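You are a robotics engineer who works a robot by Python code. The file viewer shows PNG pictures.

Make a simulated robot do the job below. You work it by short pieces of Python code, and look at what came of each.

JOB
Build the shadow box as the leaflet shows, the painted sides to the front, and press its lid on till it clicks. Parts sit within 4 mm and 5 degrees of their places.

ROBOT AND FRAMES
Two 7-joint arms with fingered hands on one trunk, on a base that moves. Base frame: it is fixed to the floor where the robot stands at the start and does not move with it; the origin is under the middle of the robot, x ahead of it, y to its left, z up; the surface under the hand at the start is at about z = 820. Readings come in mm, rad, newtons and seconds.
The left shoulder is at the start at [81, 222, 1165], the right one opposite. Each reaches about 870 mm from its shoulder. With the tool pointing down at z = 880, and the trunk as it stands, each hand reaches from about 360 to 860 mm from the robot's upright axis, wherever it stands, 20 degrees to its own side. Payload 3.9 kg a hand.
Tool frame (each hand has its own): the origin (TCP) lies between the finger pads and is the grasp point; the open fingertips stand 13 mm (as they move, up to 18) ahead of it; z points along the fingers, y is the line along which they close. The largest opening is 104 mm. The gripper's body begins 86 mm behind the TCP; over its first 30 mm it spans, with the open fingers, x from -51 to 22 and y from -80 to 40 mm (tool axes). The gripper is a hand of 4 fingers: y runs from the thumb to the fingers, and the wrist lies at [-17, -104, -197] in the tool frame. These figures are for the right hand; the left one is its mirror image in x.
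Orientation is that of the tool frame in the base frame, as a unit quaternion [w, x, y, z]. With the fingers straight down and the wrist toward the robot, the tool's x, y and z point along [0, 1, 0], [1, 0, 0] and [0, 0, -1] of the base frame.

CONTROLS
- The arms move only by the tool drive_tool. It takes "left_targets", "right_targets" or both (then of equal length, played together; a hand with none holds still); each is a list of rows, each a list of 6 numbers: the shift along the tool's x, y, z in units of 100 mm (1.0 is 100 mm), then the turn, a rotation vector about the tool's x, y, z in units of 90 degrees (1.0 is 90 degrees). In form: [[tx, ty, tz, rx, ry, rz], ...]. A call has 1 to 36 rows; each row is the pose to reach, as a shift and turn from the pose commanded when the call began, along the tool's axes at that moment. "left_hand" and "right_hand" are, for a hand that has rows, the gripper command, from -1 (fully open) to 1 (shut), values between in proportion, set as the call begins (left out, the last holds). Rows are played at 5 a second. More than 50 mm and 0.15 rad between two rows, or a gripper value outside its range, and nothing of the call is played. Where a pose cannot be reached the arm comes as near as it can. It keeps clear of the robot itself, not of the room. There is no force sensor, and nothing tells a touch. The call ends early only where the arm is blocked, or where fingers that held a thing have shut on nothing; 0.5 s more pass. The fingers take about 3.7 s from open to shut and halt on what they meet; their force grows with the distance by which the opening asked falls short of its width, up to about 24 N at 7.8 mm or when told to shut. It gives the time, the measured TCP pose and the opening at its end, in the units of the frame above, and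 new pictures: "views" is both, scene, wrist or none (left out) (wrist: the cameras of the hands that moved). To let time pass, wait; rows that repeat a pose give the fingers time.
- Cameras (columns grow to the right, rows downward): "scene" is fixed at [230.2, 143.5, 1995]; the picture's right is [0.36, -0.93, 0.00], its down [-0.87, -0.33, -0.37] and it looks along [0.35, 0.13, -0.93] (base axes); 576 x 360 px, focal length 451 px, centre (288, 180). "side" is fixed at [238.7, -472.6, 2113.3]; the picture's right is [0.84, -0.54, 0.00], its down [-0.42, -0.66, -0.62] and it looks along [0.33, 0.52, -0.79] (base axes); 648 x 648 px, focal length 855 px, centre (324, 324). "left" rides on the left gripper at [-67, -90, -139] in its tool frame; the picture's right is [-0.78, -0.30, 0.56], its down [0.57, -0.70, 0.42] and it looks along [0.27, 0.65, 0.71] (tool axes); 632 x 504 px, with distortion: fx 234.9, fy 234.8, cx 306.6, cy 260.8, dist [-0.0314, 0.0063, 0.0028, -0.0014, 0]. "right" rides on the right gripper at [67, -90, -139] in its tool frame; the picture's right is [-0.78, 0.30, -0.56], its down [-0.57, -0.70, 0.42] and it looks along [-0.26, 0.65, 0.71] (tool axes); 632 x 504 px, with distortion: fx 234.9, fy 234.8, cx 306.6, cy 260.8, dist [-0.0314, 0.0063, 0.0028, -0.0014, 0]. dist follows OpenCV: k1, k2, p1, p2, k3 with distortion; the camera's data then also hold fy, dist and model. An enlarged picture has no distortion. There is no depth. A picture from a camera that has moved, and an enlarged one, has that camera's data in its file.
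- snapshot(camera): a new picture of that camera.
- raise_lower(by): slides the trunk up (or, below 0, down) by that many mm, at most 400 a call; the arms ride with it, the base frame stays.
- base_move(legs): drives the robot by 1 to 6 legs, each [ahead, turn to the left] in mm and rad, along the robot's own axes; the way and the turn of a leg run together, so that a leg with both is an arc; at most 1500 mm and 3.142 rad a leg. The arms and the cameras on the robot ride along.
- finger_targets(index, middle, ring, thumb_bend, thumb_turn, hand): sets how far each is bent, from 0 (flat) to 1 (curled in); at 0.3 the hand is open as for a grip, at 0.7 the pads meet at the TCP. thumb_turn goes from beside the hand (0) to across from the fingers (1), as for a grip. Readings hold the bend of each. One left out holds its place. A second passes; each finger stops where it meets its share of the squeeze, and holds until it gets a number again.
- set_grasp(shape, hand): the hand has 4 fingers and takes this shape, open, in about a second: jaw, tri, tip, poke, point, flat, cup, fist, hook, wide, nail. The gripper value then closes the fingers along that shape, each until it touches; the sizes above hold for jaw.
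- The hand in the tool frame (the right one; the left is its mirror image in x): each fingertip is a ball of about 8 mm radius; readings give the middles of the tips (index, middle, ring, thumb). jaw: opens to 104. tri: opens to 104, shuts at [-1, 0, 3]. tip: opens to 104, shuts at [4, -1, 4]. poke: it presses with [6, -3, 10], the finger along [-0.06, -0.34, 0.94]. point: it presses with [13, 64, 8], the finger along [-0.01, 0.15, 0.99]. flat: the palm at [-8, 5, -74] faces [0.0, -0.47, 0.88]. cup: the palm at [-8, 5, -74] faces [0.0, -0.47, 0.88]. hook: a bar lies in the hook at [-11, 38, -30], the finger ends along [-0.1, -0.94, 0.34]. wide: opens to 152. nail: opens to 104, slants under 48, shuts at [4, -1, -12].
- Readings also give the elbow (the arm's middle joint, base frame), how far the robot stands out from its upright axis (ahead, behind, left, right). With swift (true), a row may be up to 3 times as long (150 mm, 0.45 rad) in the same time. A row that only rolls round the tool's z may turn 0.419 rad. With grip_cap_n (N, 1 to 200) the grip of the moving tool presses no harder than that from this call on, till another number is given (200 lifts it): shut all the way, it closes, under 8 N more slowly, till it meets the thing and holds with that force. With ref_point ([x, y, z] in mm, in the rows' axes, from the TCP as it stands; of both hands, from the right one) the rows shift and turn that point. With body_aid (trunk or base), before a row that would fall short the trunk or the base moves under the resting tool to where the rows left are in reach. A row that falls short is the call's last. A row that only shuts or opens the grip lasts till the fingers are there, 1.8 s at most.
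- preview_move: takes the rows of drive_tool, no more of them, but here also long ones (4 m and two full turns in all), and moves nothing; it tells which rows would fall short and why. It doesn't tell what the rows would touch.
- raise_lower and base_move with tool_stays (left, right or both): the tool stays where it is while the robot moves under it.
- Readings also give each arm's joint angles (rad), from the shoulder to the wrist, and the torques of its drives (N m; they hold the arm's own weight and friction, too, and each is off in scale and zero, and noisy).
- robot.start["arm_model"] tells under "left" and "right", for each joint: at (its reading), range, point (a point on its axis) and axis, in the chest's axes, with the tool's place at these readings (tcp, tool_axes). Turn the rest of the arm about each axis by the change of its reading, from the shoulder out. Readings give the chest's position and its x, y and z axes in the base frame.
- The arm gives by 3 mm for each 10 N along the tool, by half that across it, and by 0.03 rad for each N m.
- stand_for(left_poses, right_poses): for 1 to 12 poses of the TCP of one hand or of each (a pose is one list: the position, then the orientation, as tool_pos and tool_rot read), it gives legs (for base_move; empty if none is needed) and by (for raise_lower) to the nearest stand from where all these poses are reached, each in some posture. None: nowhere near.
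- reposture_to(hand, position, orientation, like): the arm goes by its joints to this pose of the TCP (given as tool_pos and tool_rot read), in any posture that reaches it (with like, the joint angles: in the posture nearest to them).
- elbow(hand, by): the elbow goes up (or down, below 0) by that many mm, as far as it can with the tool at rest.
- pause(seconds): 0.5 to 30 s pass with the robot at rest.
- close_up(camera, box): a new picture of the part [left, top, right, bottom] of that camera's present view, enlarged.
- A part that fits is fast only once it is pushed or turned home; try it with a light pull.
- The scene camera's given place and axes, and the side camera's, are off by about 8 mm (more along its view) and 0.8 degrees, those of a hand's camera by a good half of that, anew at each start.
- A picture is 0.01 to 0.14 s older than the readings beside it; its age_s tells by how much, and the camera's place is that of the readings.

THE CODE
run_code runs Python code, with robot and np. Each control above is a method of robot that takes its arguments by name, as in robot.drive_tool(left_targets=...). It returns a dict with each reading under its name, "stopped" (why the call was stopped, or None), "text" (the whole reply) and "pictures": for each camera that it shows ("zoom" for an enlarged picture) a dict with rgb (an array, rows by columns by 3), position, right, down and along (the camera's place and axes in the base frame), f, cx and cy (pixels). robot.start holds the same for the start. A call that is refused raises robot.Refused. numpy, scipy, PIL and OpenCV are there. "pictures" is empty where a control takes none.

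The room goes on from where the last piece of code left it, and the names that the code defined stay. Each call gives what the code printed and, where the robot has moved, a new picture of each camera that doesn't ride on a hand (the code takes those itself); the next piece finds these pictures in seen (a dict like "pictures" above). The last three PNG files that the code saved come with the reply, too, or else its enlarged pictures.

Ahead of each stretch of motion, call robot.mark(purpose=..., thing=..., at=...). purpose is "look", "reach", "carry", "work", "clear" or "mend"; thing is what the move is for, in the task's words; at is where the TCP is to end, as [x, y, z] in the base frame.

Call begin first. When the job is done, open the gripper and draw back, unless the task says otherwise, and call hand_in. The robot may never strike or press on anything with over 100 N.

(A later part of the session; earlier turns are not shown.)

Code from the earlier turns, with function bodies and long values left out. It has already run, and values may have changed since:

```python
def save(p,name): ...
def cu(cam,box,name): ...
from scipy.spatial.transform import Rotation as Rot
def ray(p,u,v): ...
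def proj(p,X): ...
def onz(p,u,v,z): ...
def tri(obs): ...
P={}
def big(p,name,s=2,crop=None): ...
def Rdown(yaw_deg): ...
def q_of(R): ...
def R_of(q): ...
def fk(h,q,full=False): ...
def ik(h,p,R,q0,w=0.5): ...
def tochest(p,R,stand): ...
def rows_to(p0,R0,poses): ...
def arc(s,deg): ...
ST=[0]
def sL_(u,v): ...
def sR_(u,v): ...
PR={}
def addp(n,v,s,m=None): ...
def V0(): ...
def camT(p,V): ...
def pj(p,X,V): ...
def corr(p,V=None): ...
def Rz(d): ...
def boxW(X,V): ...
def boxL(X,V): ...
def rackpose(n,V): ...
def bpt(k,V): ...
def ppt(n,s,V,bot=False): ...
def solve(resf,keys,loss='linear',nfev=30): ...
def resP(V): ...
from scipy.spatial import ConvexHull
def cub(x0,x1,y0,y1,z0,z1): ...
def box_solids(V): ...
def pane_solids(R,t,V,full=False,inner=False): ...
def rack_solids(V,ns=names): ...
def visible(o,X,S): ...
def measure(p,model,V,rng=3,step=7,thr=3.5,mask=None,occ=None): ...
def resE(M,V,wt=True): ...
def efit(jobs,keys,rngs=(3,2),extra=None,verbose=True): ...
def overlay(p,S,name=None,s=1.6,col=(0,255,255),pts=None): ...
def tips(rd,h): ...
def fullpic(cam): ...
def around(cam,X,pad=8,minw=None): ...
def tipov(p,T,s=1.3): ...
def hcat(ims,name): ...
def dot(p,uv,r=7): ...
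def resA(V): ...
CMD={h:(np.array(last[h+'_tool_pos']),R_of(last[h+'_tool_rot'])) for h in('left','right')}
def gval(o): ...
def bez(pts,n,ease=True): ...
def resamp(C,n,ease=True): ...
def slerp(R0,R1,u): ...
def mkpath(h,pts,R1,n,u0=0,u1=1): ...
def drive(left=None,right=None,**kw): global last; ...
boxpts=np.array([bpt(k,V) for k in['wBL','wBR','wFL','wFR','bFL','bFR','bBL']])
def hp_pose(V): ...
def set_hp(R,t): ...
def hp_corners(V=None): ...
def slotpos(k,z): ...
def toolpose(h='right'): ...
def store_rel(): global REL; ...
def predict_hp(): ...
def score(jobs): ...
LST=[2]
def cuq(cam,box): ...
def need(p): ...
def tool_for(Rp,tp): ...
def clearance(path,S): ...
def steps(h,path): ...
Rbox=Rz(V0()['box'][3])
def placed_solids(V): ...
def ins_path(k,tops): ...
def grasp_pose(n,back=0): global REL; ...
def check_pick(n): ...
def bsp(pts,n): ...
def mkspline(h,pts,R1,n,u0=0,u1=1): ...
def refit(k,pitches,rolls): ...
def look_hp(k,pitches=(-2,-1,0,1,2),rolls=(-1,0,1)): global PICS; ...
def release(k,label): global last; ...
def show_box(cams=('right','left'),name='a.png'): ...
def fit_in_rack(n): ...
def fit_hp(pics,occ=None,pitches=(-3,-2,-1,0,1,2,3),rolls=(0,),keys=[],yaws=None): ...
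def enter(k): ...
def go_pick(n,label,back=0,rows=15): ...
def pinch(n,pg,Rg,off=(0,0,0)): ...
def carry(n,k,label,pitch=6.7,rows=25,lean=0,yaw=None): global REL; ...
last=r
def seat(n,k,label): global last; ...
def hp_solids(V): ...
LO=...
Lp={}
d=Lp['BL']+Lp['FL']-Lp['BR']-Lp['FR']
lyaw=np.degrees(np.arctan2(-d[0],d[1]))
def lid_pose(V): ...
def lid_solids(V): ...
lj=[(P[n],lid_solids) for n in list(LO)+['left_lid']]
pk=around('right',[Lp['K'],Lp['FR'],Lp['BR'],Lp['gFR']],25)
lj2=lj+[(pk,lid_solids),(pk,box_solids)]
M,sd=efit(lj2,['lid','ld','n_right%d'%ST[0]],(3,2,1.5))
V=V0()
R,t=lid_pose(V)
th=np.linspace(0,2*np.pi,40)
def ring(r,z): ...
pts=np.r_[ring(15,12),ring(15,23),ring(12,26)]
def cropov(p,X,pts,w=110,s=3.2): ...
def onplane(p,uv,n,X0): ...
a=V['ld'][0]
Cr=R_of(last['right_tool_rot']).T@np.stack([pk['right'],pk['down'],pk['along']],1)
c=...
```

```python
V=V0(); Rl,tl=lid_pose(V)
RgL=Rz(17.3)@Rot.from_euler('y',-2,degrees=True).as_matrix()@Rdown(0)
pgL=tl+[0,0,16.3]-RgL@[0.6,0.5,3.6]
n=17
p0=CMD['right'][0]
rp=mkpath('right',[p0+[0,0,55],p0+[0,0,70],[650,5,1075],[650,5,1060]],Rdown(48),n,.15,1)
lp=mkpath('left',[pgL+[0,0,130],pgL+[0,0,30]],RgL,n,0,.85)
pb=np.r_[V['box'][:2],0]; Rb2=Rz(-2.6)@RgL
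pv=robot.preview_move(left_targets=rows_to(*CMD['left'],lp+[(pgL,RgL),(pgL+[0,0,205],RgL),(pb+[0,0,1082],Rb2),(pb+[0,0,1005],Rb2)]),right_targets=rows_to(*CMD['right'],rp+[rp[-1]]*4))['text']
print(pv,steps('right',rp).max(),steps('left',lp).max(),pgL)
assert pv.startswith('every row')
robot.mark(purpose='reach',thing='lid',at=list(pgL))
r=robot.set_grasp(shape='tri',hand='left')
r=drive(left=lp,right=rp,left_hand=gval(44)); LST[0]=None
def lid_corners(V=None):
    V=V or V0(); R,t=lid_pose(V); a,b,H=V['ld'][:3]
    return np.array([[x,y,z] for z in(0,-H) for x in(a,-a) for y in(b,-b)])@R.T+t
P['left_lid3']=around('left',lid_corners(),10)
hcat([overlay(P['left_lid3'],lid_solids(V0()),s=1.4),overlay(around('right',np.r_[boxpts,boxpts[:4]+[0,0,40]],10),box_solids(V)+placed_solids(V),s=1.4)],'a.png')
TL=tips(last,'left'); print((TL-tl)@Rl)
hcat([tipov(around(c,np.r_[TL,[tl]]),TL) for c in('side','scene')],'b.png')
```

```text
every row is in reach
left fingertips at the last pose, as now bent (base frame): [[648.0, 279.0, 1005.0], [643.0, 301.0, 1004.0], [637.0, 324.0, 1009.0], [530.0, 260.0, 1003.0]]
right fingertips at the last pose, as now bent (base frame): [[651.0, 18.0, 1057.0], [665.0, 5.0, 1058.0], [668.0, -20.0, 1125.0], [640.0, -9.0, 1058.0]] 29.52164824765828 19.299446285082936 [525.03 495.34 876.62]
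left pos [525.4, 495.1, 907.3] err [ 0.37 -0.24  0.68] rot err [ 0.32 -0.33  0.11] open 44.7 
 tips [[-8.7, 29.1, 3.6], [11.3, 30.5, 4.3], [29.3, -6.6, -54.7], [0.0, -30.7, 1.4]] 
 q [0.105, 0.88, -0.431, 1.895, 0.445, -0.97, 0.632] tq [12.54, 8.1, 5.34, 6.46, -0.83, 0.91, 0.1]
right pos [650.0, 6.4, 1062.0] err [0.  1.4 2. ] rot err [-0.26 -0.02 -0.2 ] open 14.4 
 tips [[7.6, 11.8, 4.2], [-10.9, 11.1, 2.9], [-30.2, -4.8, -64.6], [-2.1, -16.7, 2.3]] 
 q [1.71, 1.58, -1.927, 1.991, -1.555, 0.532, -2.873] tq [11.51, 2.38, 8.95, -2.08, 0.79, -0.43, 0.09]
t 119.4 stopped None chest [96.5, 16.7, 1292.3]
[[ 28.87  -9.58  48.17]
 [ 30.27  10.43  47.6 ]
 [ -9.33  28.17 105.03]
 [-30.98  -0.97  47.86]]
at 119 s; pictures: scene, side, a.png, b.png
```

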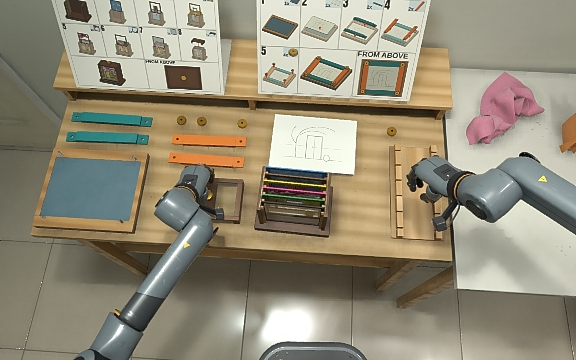

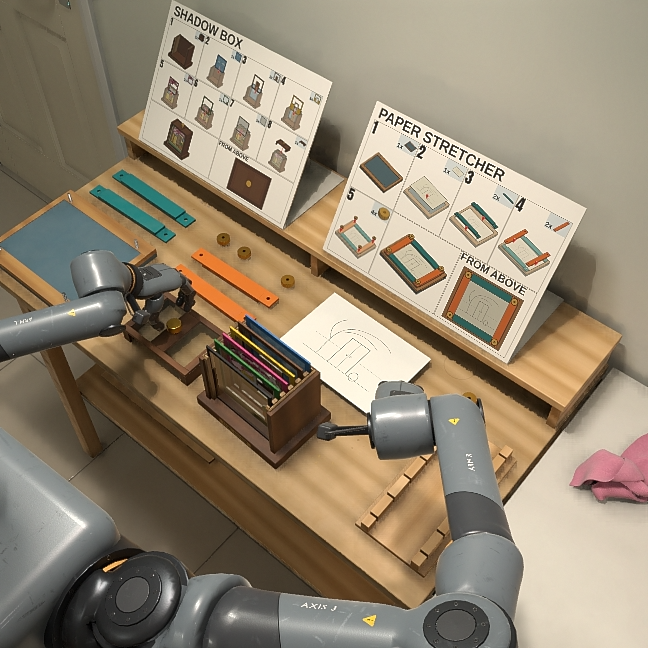

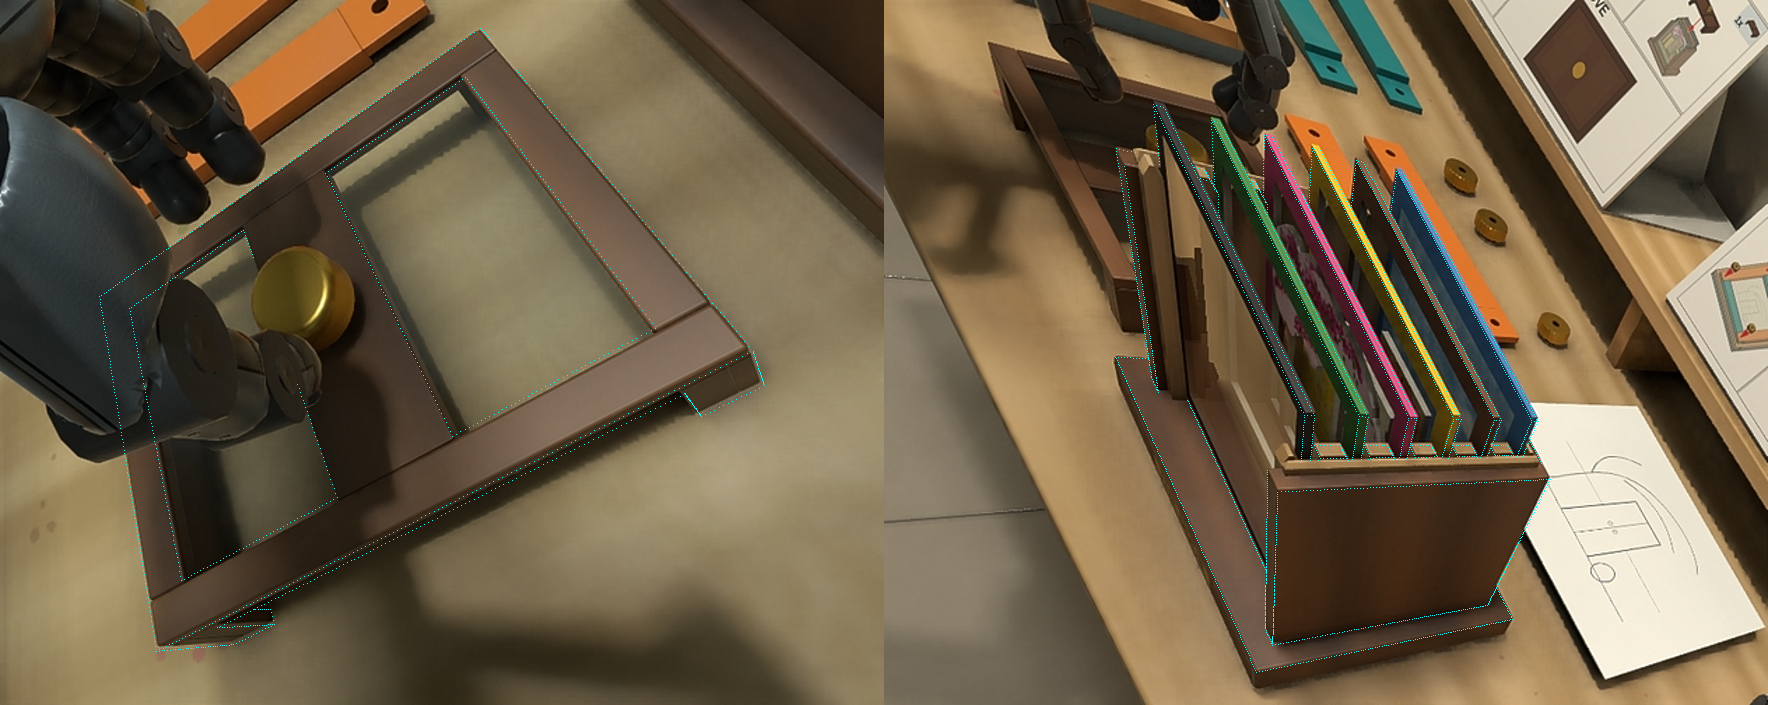

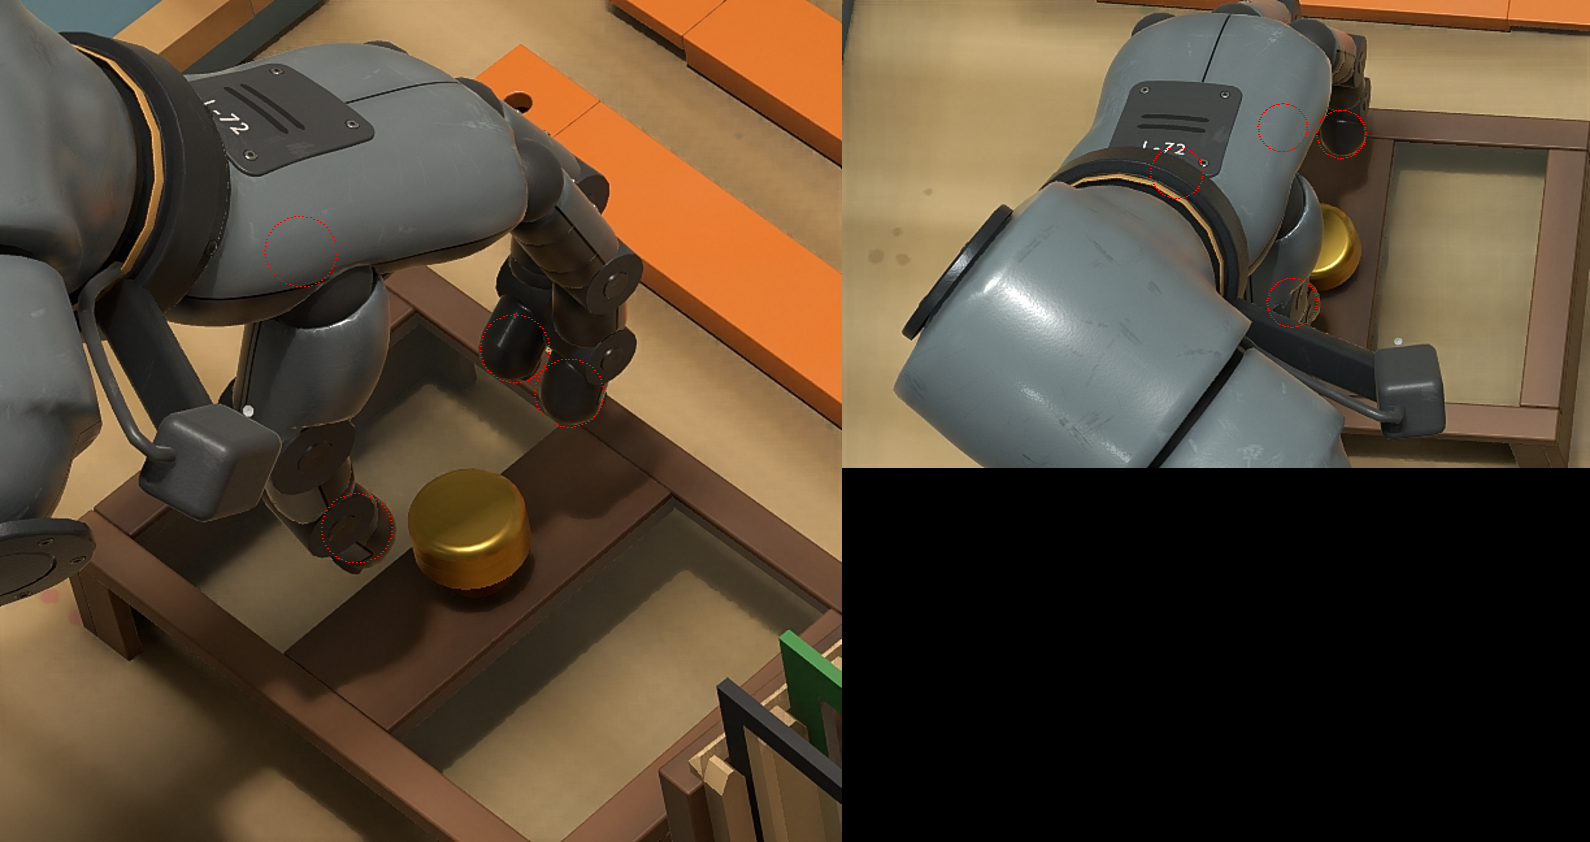

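```python
RST=[ST[0]]
def cuq(cam,box):
    p=robot.close_up(camera=cam,box=[int(round(b)) for b in box])['pictures']['zoom']; p['cam']=cam; p['st']=RST[0] if (cam=='right' and RST[0] is not None) else ST[0]; return p
def full_box(V): return box_solids(V)+placed_solids(V)
nr='n_right%d'%RST[0]; PR[nr][2]=np.array([1.2,1.2,1.2,.12,.12,.12])
XB=np.r_[boxpts,boxpts[:4]+[0,0,40]]
pics=[around(c,XB,8) for c in('right','side','scene')]
efit([(pics[0],full_box)],[nr],(5,3,2)); b0=PR['box'][0].copy()
efit([(p,full_box) for p in pics],[nr,'box'],(2,1.5)); print(PR[nr][0],PR['box'][0]-b0); PR['box'][0]=b0
efit([(pics[0],full_box)],[nr],(2,1.5))
PR.pop('ld'); addp('ld',[57.9,85.4,36,4.5,12,18,5,69,4.2,12.5],[1,1,2,.7,2,2,.1,2,1,2])
def lid_solids(V):
    a,b,H,t,f,hb,st,ty,tt,f2=V['ld']; S=[]
    S.append((cub(-a,a,-b,b,-t,0),[(1,3),(5,7),(1,5),(3,7)]))
    S.append((cub(-a,a,-ty,ty,-t,0),[(0,2),(4,6)],False))
    for s in(1,-1):
        S.append((cub(-a+f,a-f,s*hb,s*(b-f2),-1,0),[(1,3),(5,7),(1,5),(3,7)],False))
        S.append((cub(-a,a,s*(b-st),s*b,-H,0),[(2,3),(6,7),(2,6),(0,4)]))
        for e in(1,-1): S.append((cub(e*(a-tt),e*a,s*ty,s*b,-H,-t),[(4,5),(4,6),(0,4),(0,1)]))
    S.append((cub(-15,15,-15,15,0,26),[]))
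    R,tr=lid_pose(V); return [(s[0]@R.T+tr,)+tuple(s[1:]) for s in S]
occ=full_box(V0())
lj3=[(p,lid_solids,dict(occ=occ)) for p in [P[n] for n in list(LO)+['left_lid','left_lid3']]+[pk]]
ks=['lid','ld','n_right%d'%pk['st'],'n_left%d'%ST[0]]
for n,s in[('left_lid1',101),('left_lid2',102),('left_lid',100)]:
    o=P[n]['st']; P[n]['st']=s; addp('n_left%d'%s,PR['n_left%d'%(s-100)][0],[.4,.4,.4,.05,.05,.05]); ks.append('n_left%d'%s)
M,sd=efit(lj3,ks,(4,3,2,1.5))
for k in ks: print(k,PR[k][0])
hcat([overlay(p,lid_solids(V0()),s=1.5) for p in(P['left_lid3'],pk)],'a.png')
hcat([overlay(around('right',boxW([[x,-80,5]],V0()),10),[],s=1.4) for x in(-45,45)],'b.png')
```

```text
[('right', 676, 0.22)]
[('right', 675, 0.22), ('side', 906, 0.32), ('scene', 630, 0.26)]
[-0.96  0.75  0.23 -0.    0.11 -0.  ] [ 0.16  0.25 -0.31  0.06]
[('right', 675, 0.22)]
[('left', 399, 0.3), ('left', 471, 0.19), ('side', 457, 0.18), ('scene', 429, 0.18), ('left', 290, 0.08), ('left', 388, 0.29), ('right', 369, 0.15)]
lid [525.43 496.1  856.68  17.31   0.05  -0.01]
ld [58.01 85.41 36.68  7.15 10.97 17.83  5.   68.93  4.18 13.44]
n_right46 [ 1.47  0.55 -0.48  0.04  0.02  0.02]
n_left47 [-0.11  0.59 -1.67  0.1  -0.01  0.01]
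n_left101 [ 0.09 -0.29 -0.38  0.    0.01 -0.04]
n_left102 [ 0.1   0.16 -0.21 -0.01 -0.04  0.02]
n_left100 [0.31 0.16 0.03 0.05 0.07 0.05]
at 119 s; pictures: a.png, b.png
```

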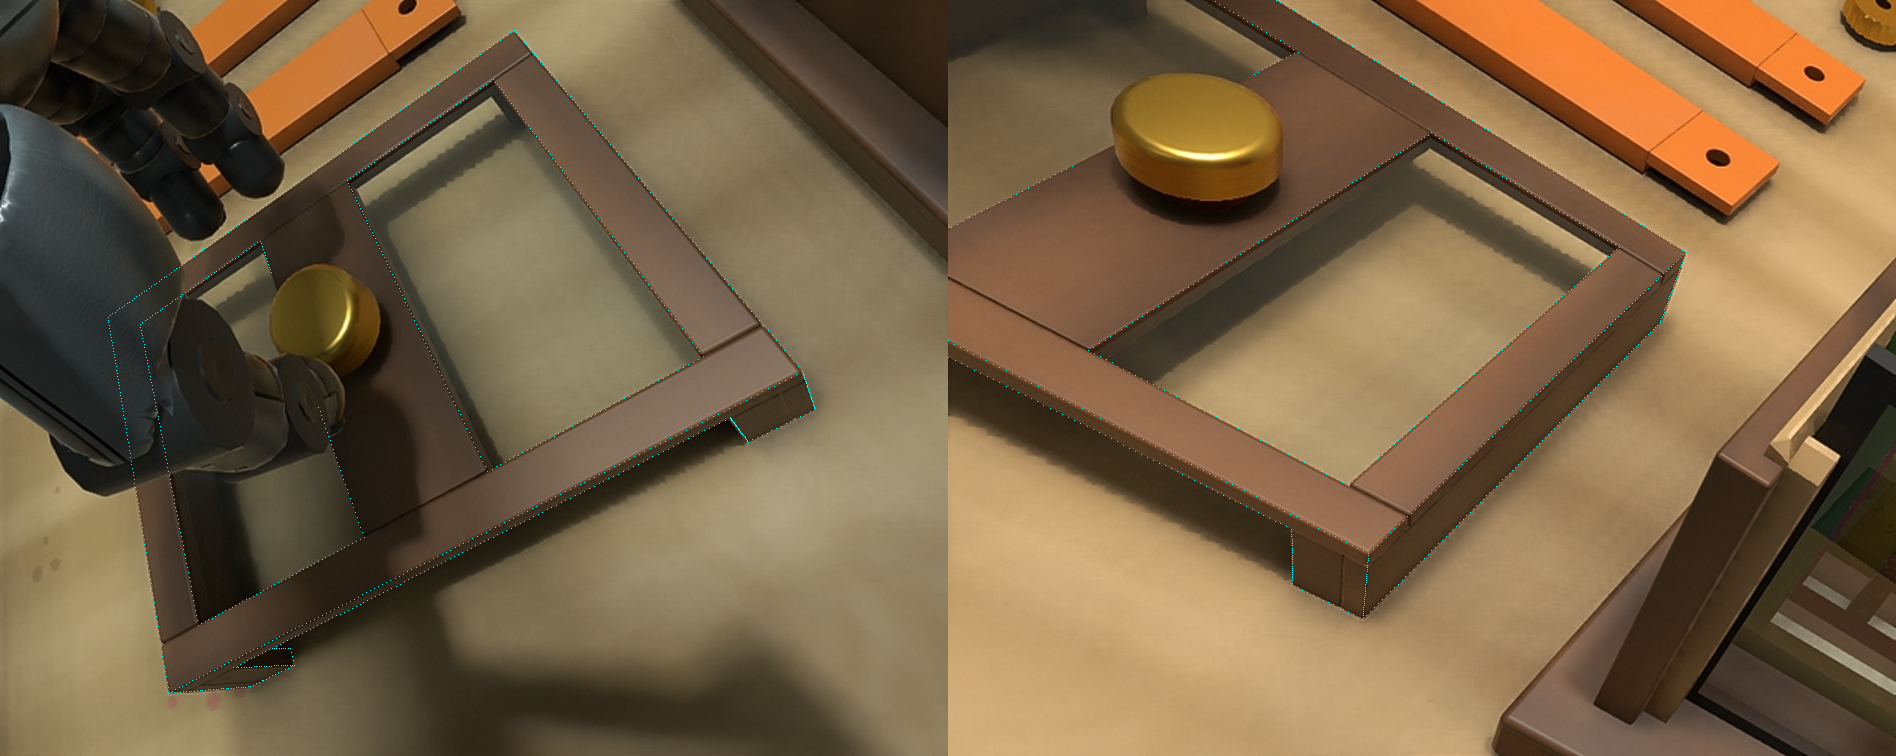

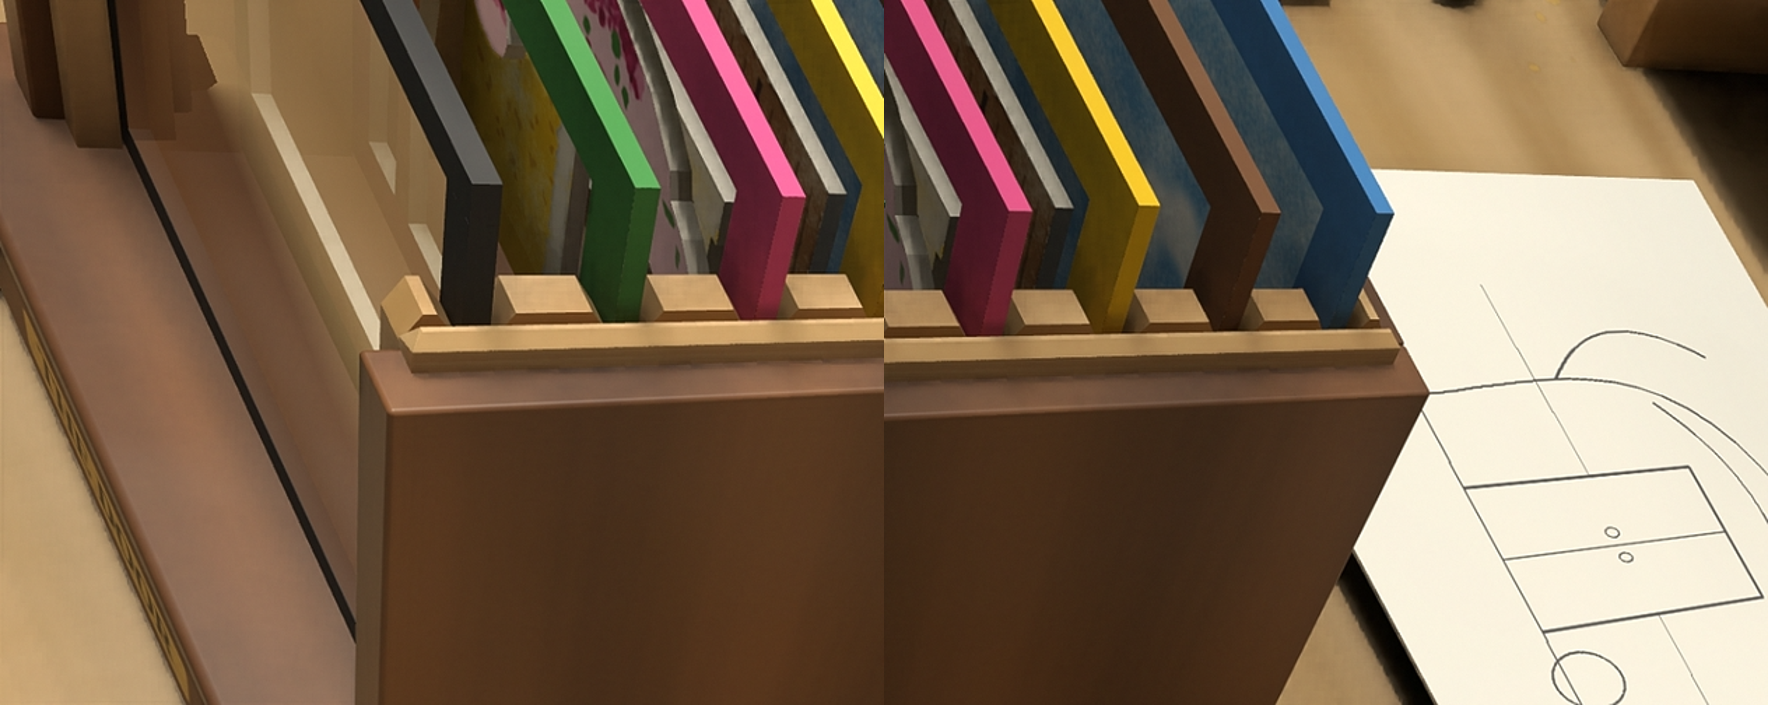

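```python
r=drive(left=mkpath('left',[pgL+[0.3,0.3,-0.8]],RgL,5))
r=drive(left=[CMD['left']],left_hand=1)
def set_lid(R,t):
    PR.pop('lid',None); addp('lid',np.r_[t,Rot.from_matrix(R).as_euler('ZYX',degrees=True)],[8,8,8,6,6,6])
def store_lrel():
    global LREL
    R,t=lid_pose(V0()); p,Rt=CMD['left']; LREL=(Rt.T@R,Rt.T@(t-p))
    print('lid in hand',LREL[1],'ypr',Rot.from_matrix(Rdown(0)@LREL[0]).as_euler('ZYX',degrees=True))
def look_lid(predict=True,cams=('left','right','side','scene'),spread=1.0,N=24,withbox=True,store=True):
    global PICS
    if predict: p,Rt=CMD['left']; set_lid(Rt@LREL[0],p+Rt@LREL[1])
    else: set_lid(*lid_pose(V0()))
    X=lid_corners()
    if withbox: X=np.r_[X,boxpts[:4],boxpts[:4]-[0,0,40]]
    PICS=[around(c,X,8) for c in cams]; occ=full_box(V0()); nk='n_left%d'%ST[0]; PR[nk][2]=np.array([1.2,1.2,1.2,.12,.12,.12])
    jobs=[(p,lid_solids,dict(occ=occ)) for p in PICS[1:]]; x0=PR['lid'][0].copy(); rg=np.random.default_rng(1); best=[]
    for i in range(N):
        x1=x0 if i<N//2 else max(best,key=lambda b:b[0])[1]; s=0 if i==0 else (spread if i<N//2 else .6)
        PR['lid'][0]=x1+rg.normal(size=6)*np.array([1.2,1.2,1.5,1,1,1])*s; efit(jobs,['lid'],(9,5,3,2),verbose=False); best.append((score(jobs),PR['lid'][0].copy()))
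    best.sort(key=lambda b:-b[0]); print('scores',[(s,*np.round(x[2:],1).tolist()) for s,x in best[:5]]); PR['lid'][0]=best[0][1]
    jl=[(PICS[0],lid_solids,dict(occ=occ))]+([(PICS[0],box_solids,dict(occ=lid_solids(V0())+placed_solids(V0())))] if withbox else [])
    efit(jl,[nk],(7,4,2),verbose=False)
    efit(jl+jobs,['lid',nk],(3,2,1.5)); V=V0(); print('lid',PR['lid'][0],'cam',PR[nk][0])
    if store: store_lrel()
    a,b,H=V['ld'][:3]
    if withbox: print('skirt corners off home (BL,BR,FL,FR)\n',boxL(lid_corners()[4:],V)-np.array([[x,y,0] for x in(a,-a) for y in(b,-b)]))
    S=lid_solids(V)+(box_solids(V) if withbox else [])
    hcat([overlay(p,S,s=1.3) for p in PICS[:2]],'a.png')
look_lid(False,('left','side','scene'),N=10,withbox=False)
R,t=lid_pose(V0()); print((tips(last,'left')[[0,1,3]]-t)@R)
```

```text
left pos [527.2, 496.7, 876.2] err [1.87 1.06 0.38] rot err [ 0.32 -0.33  0.04] open 44.7 
 tips [[-8.7, 29.1, 3.6], [11.3, 30.5, 4.3], [29.3, -6.6, -54.7], [0.0, -30.7, 1.4]] 
 q [0.098, 0.838, -0.463, 1.82, 0.403, -0.906, 0.623] tq [12.33, 7.72, 5.19, 6.31, -0.88, 0.99, 0.16]
t 120.8 stopped None chest [96.6, 16.7, 1292.3]
left pos [526.8, 496.7, 876.5] err [1.47 1.06 0.68] rot err [ 0.32 -0.33  0.11] open 19.3 
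 tips [[-8.1, 15.5, 4.0], [11.1, 15.5, 2.8], [29.9, -7.3, -59.3], [0.3, -18.9, 2.2]] 
 q [0.098, 0.838, -0.463, 1.822, 0.403, -0.906, 0.625] tq [13.45, 8.06, 5.09, 6.38, -0.89, 0.83, 0.09]
t 122.9 stopped None chest [96.5, 16.6, 1292.3]
scores [(493, 856.7, 17.2, -0.1, -0.1), (493, 856.7, 17.2, -0.1, -0.1), (488, 856.6, 17.2, -0.1, -0.2), (487, 856.6, 17.2, -0.1, -0.2), (486, 856.6, 17.2, -0.1, -0.2)]
[('left', 388, 0.21), ('side', 357, 0.25), ('scene', 233, 0.27)]
lid [525.3  496.11 856.54  17.3    0.06  -0.06] cam [ 0.31  0.29 -1.83  0.16 -0.    0.01]
lid in hand [ 0.46 -0.56 19.27] ypr [ 0.    2.06 -0.06]
[[ 17.26  -7.96  16.59]
 [ 17.17  11.23  17.88]
 [-17.21   0.37  16.95]]
at 123 s; pictures: scene, side, a.png
```

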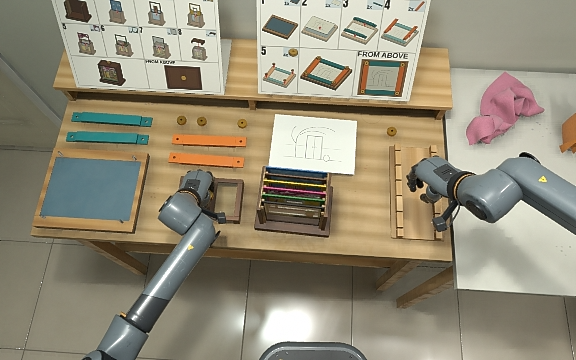

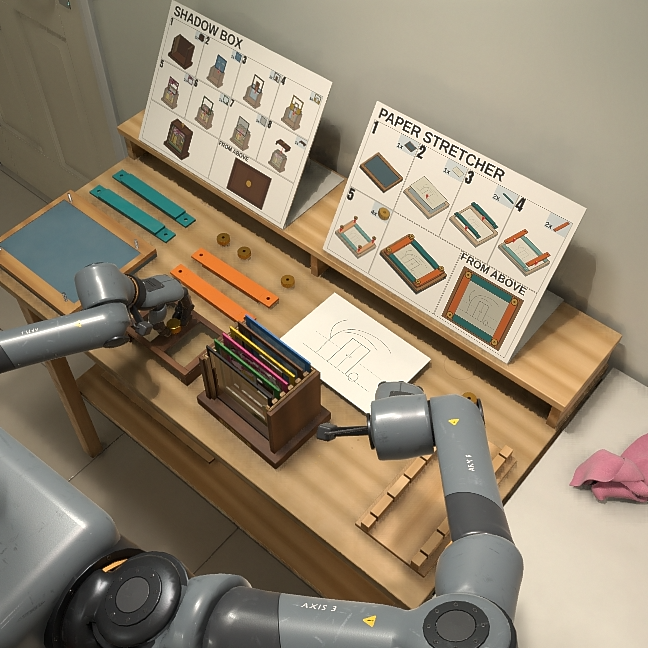

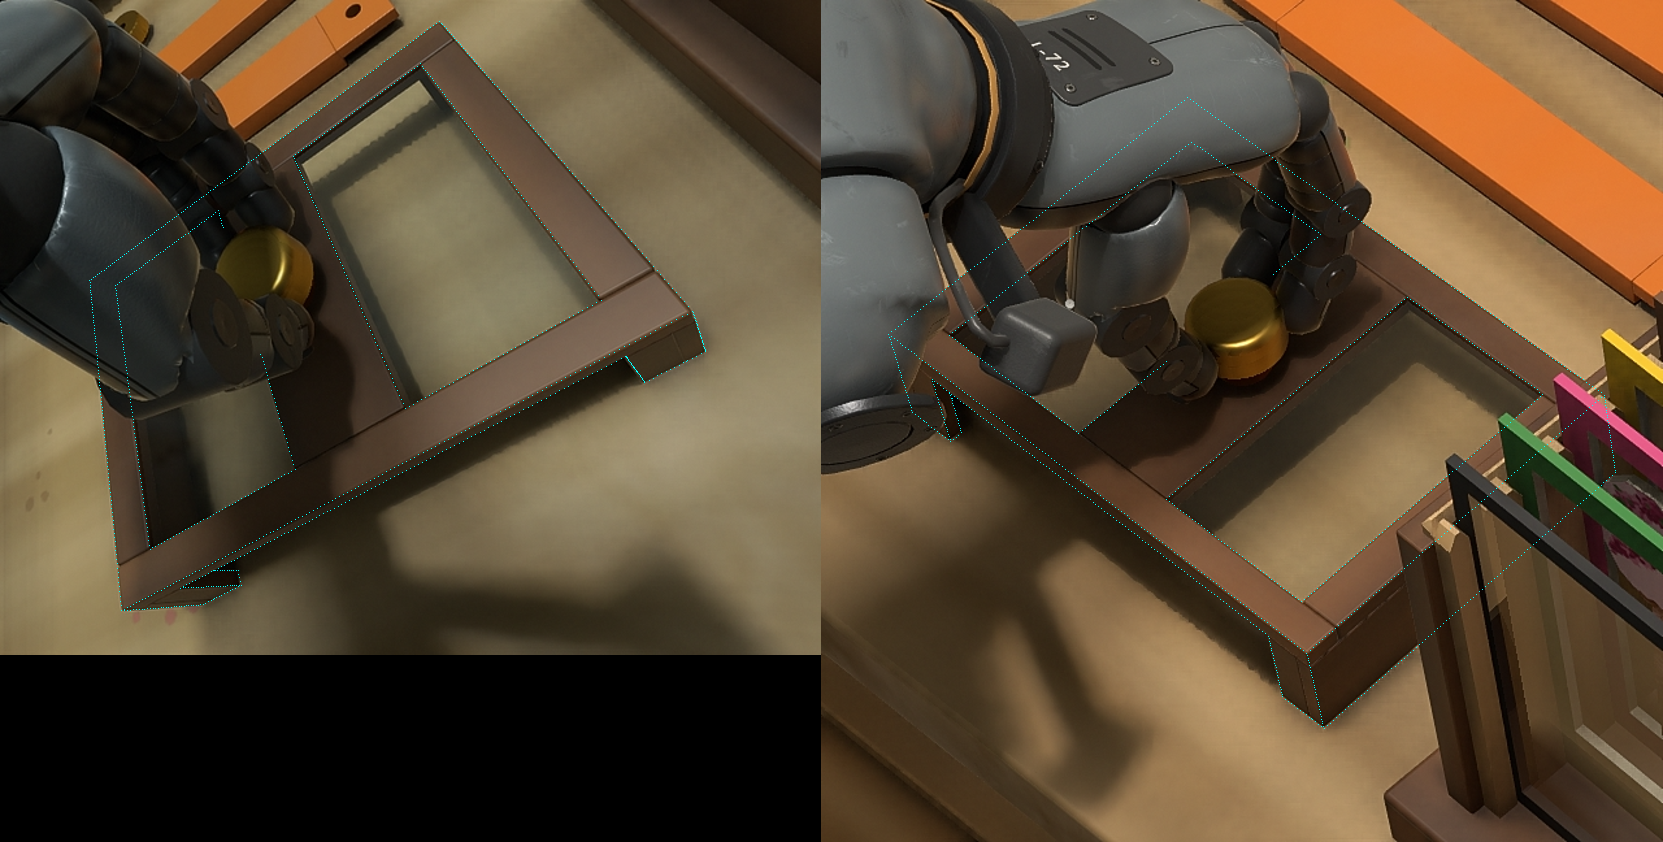

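```python
HOME=V0()['box'][2]+V0()['ld'][2]
def lid_tool(dz):
    Rt=Rbox@LREL[0].T; return np.r_[V0()['box'][:2],HOME+dz]-Rt@LREL[1],Rt
pt,Rt=lid_tool(40); p0=CMD['left'][0]; top=pt[2]+28
path=mkspline('left',[p0+[0,0,50],p0+[0,0,140],[p0[0],p0[1],top],[pt[0],pt[1],top],pt+[0,0,10],pt],Rt,22,.4,.9)
a,b,H=V0()['ld'][:3]; G=np.array([[x,y,z] for x in np.linspace(-a,a,14) for y in(-b,-69,69,b) for z in(-H,0)]); eqs=[ConvexHull(s[0]).equations for s in full_box(V0())]
cl=np.array([min((((G@LREL[0].T+LREL[1])@R_.T+p)@e[:,:3].T+e[:,3]).max(1).min() for e in eqs) for p,R_ in path]); print(np.round(cl),steps('left',path).max())
pv=robot.preview_move(left_targets=rows_to(*CMD['left'],path+[lid_tool(-15)]))['text']; print(pv[:200])
assert cl.min()>10 and pv.startswith('every row')
robot.mark(purpose='carry',thing='lid',at=list(lid_tool(0)[0]))
r=drive(left=path)
look_lid(spread=1.5,N=40)
```

```text
[42. 42. 42. 42. 42. 52. 55. 55. 55. 52. 37. 38. 40. 40. 40. 39. 38. 37. 32. 21. 15. 12.] 31.377043146354723
every row is in reach
left fingertips at the last pose, as now bent (base frame): [[605.0, 271.0, 1004.0], [600.0, 289.0, 1005.0], [571.0, 301.0, 1068.0], [570.0, 270.0, 1005.0]]
left pos [588.5, 274.2, 1062.1] err [ 1.94 -0.7   0.53] rot err [-0.15 -0.09 -0.13] open 16.8 
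 tips [[-8.1, 15.5, 4.0], [10.7, 15.0, 3.5], [30.3, -4.5, -63.8], [2.0, -19.7, 0.9]] 
 q [0.635, 0.702, -0.77, 2.149, 0.417, -1.571, 1.025] tq [16.9, 2.68, 5.4, 5.55, -1.14, 0.87, 0.16]
t 127.7 stopped None chest [96.7, 17.4, 1291.9]
scores [(766, 1041.2, 13.4, 0.2, -0.2), (766, 1041.2, 13.4, 0.2, -0.2), (766, 1041.2, 13.4, 0.2, -0.2), (766, 1041.2, 13.3, 0.2, -0.2), (766, 1041.2, 13.4, 0.2, -0.2)]
[('left', 384, 0.27), ('left', 101, 0.28), ('right', 401, 0.36), ('side', 414, 0.38), ('scene', 205, 0.3)]
lid [ 587.87  275.04 1041.32   13.37    0.3    -0.2 ] cam [-1.28  0.72  1.11  0.1   0.15  0.01]
lid in hand [-0.21  0.57 20.28] ypr [-1.3   2.36 -0.31]
skirt corners off home (BL,BR,FL,FR)
 [[ 2.89 -2.14 38.43]
 [-0.99 -2.09 39.03]
 [ 2.92  0.5  39.03]
 [-0.95  0.54 39.63]]
at 128 s; pictures: scene, side, a.png
```

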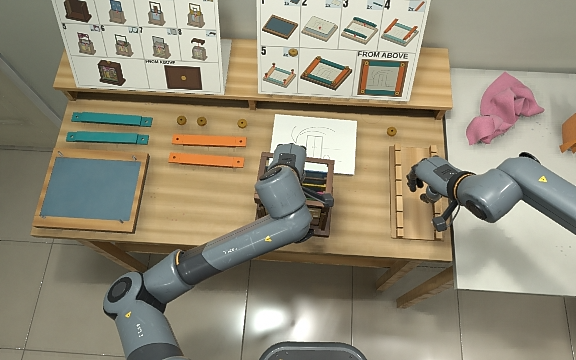

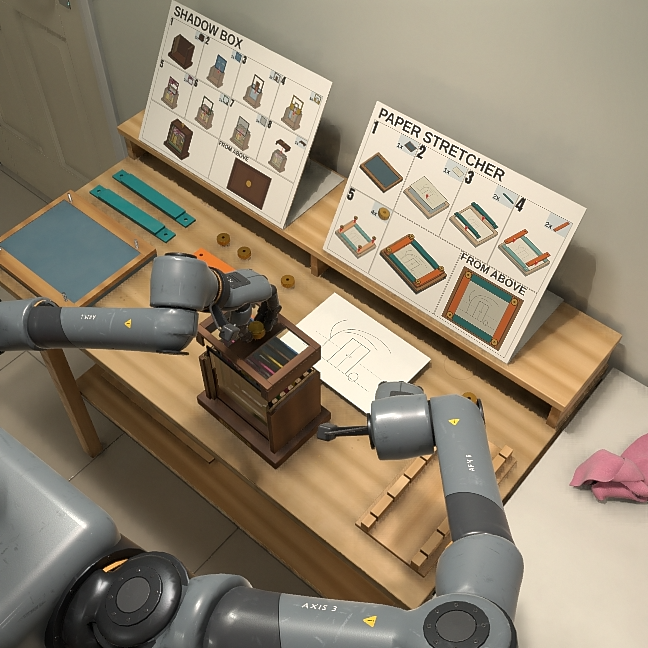

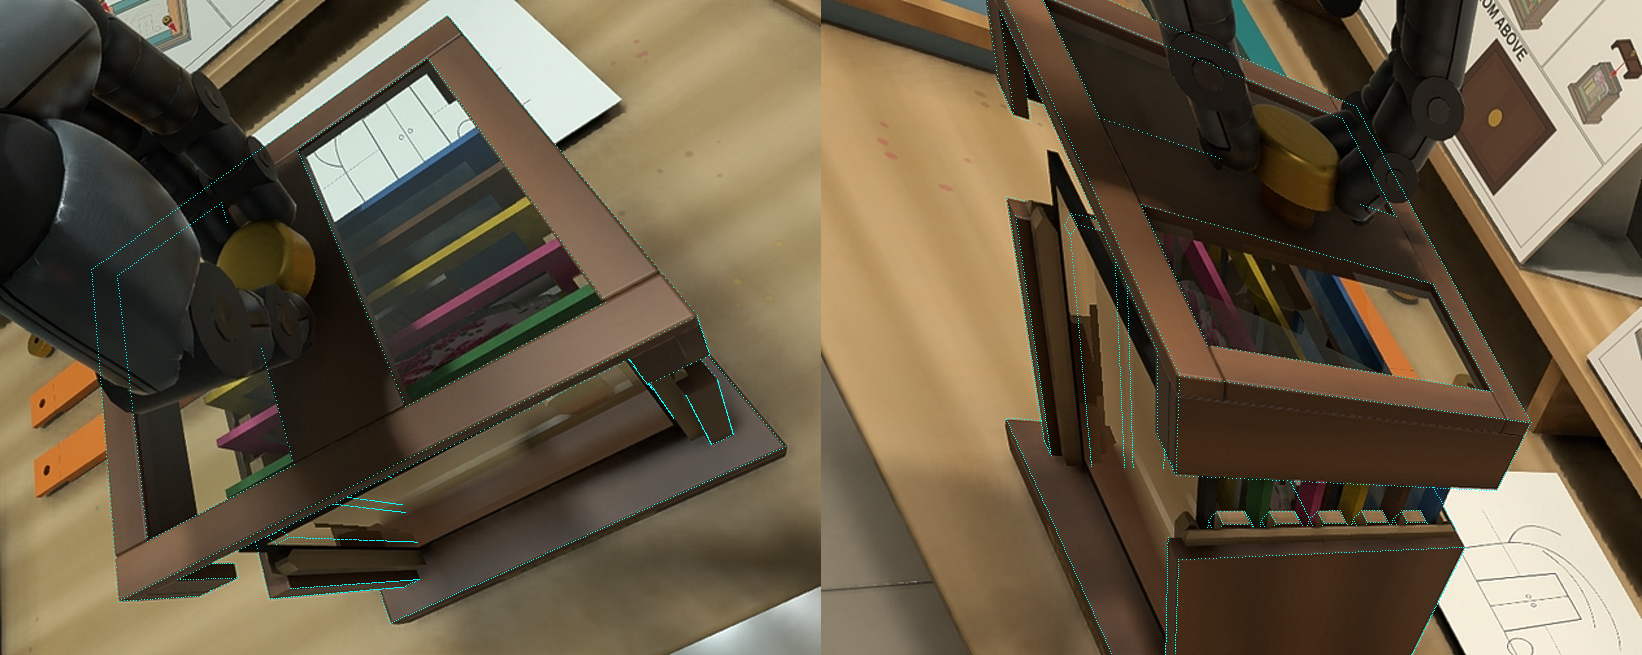

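```python
r=drive(left=[lid_tool(z) for z in(37,33,27,20,14,10.5,9)])
look_lid(N=16)
```

```text
left pos [587.1, 276.2, 1033.1] err [1.91 1.07 1.57] rot err [ 0.17 -0.18 -0.03] open 16.8 
 tips [[-8.1, 15.5, 4.0], [10.7, 15.0, 3.5], [30.3, -4.5, -63.8], [2.0, -19.7, 0.9]] 
 q [0.59, 0.696, -0.82, 2.122, 0.333, -1.524, 1.058] tq [16.44, 2.12, 5.11, 5.65, -1.18, 0.84, 0.17]
t 129.4 stopped None chest [96.7, 17.6, 1291.9]
scores [(813, 1010.9, 14.9, -0.1, 0.3), (813, 1010.9, 14.9, -0.1, 0.3), (813, 1010.9, 14.9, -0.1, 0.3), (813, 1010.9, 14.9, -0.1, 0.3), (813, 1010.8, 14.9, -0.1, 0.3)]
[('left', 391, 0.32), ('left', 111, 0.25), ('right', 421, 0.3), ('side', 431, 0.37), ('scene', 210, 0.44)]
lid [ 586.32  276.62 1010.95   14.88   -0.05    0.33] cam [-2.28  1.08 -0.43  0.02  0.13 -0.1 ]
lid in hand [ 1.03  0.66 20.63] ypr [-1.09  2.31  0.03]
skirt corners off home (BL,BR,FL,FR)
 [[-0.21  1.67  9.2 ]
 [ 0.41  1.67  8.21]
 [-0.21  1.25  9.1 ]
 [ 0.41  1.25  8.12]]
at 129 s; pictures: scene, side, a.png
```

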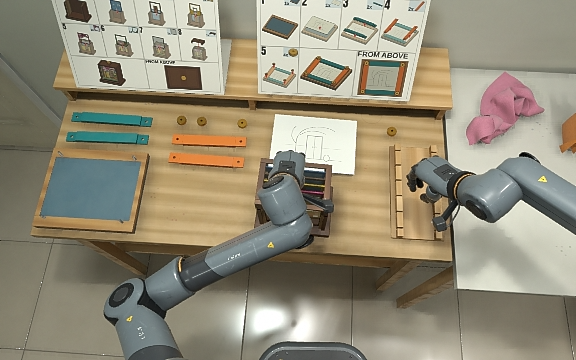

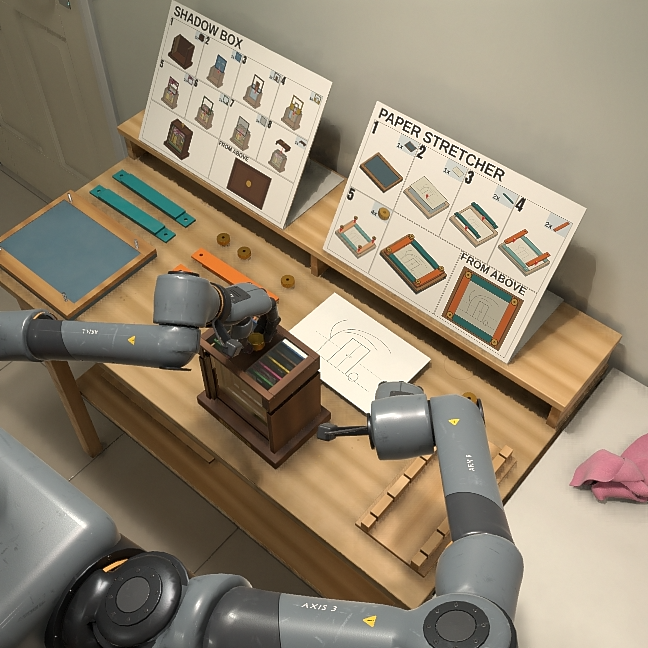

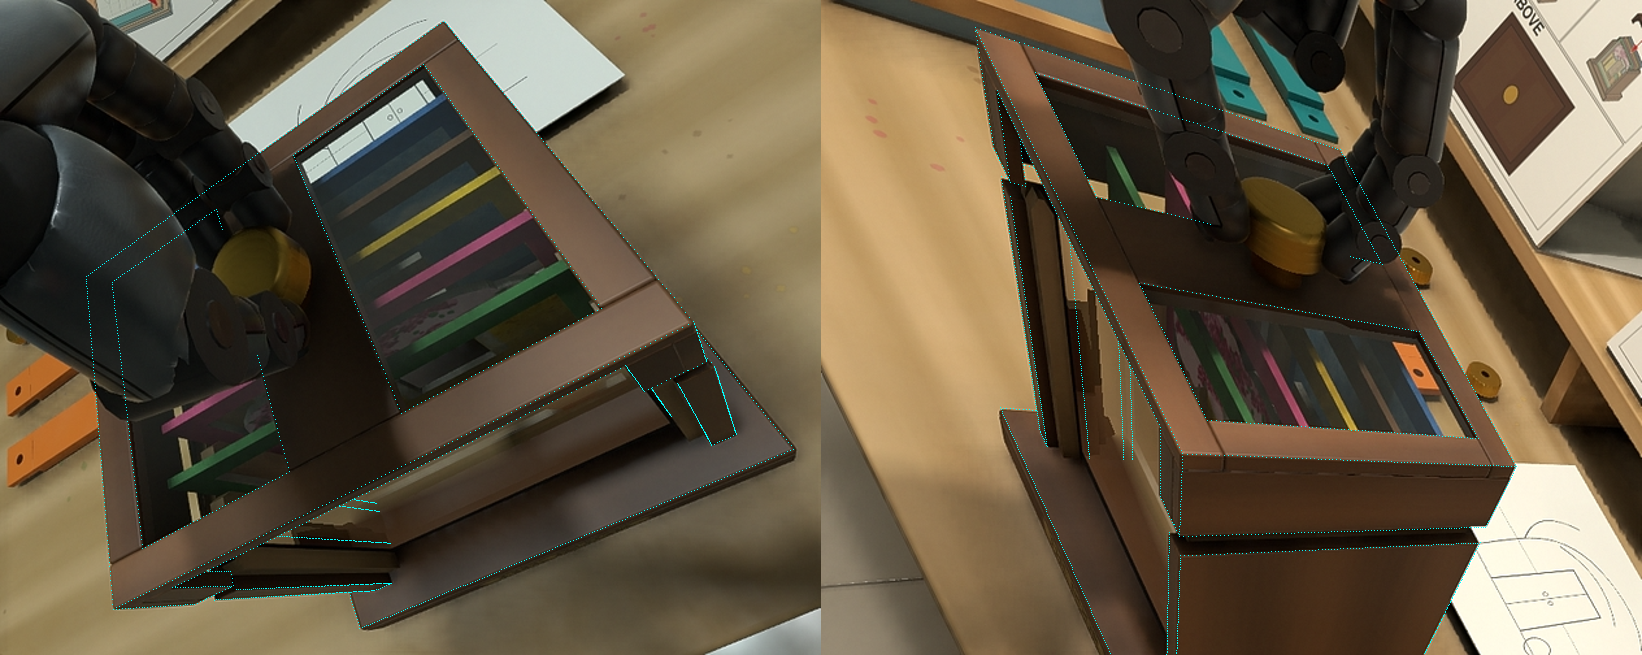

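```python
robot.mark(purpose='work',thing='lid',at=list(lid_tool(0)[0]))
r=drive(left=[lid_tool(z) for z in(7.5,5.5,3.5,1.5,-0.5,-2)])
LREL0=LREL
look_lid(N=16,store=False)
def seam(name='b.png'):
    V=V0()
    hcat([overlay(around('right',boxW([[-60,-85,5],[60,-85,5]],V),8),[],s=1.3),overlay(around('side',boxW([[-60,-85,5],[60,-85,5],[-60,85,5]],V),4),[],s=1.3)],name)
seam()
```

```text
left pos [586.7, 274.4, 1023.3] err [1.29 0.37 2.42] rot err [ 0.12 -0.28 -0.24] open 16.8 
 tips [[-8.1, 15.5, 4.0], [10.7, 15.0, 3.5], [30.3, -4.5, -63.8], [2.0, -19.7, 0.9]] 
 q [0.572, 0.696, -0.827, 2.114, 0.319, -1.492, 1.056] tq [13.92, 2.77, 3.89, 4.88, -0.59, 0.64, 0.09]
t 130.8 stopped None chest [95.3, 16.3, 1290.6]
scores [(487, 1001.0, 14.9, 0.1, 0.1), (484, 1001.0, 14.7, 0.1, 0.0), (481, 1001.0, 14.8, 0.1, 0.1), (478, 1001.0, 14.7, 0.1, 0.1), (468, 1001.0, 14.7, 0.1, 0.1)]
[('left', 373, 0.32), ('left', 112, 0.44), ('right', 337, 0.38), ('side', 371, 1.13), ('scene', 215, 0.53)]
lid [ 586.96  275.57 1001.     14.76    0.16    0.08] cam [-0.18  1.9   1.56 -0.    0.16 -0.12]
skirt corners off home (BL,BR,FL,FR)
 [[ 0.2   0.2  -1.33]
 [ 0.44  0.2  -1.58]
 [ 0.2   0.03 -1.01]
 [ 0.44  0.03 -1.26]]
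at 131 s; pictures: scene, side, a.png, b.png
```

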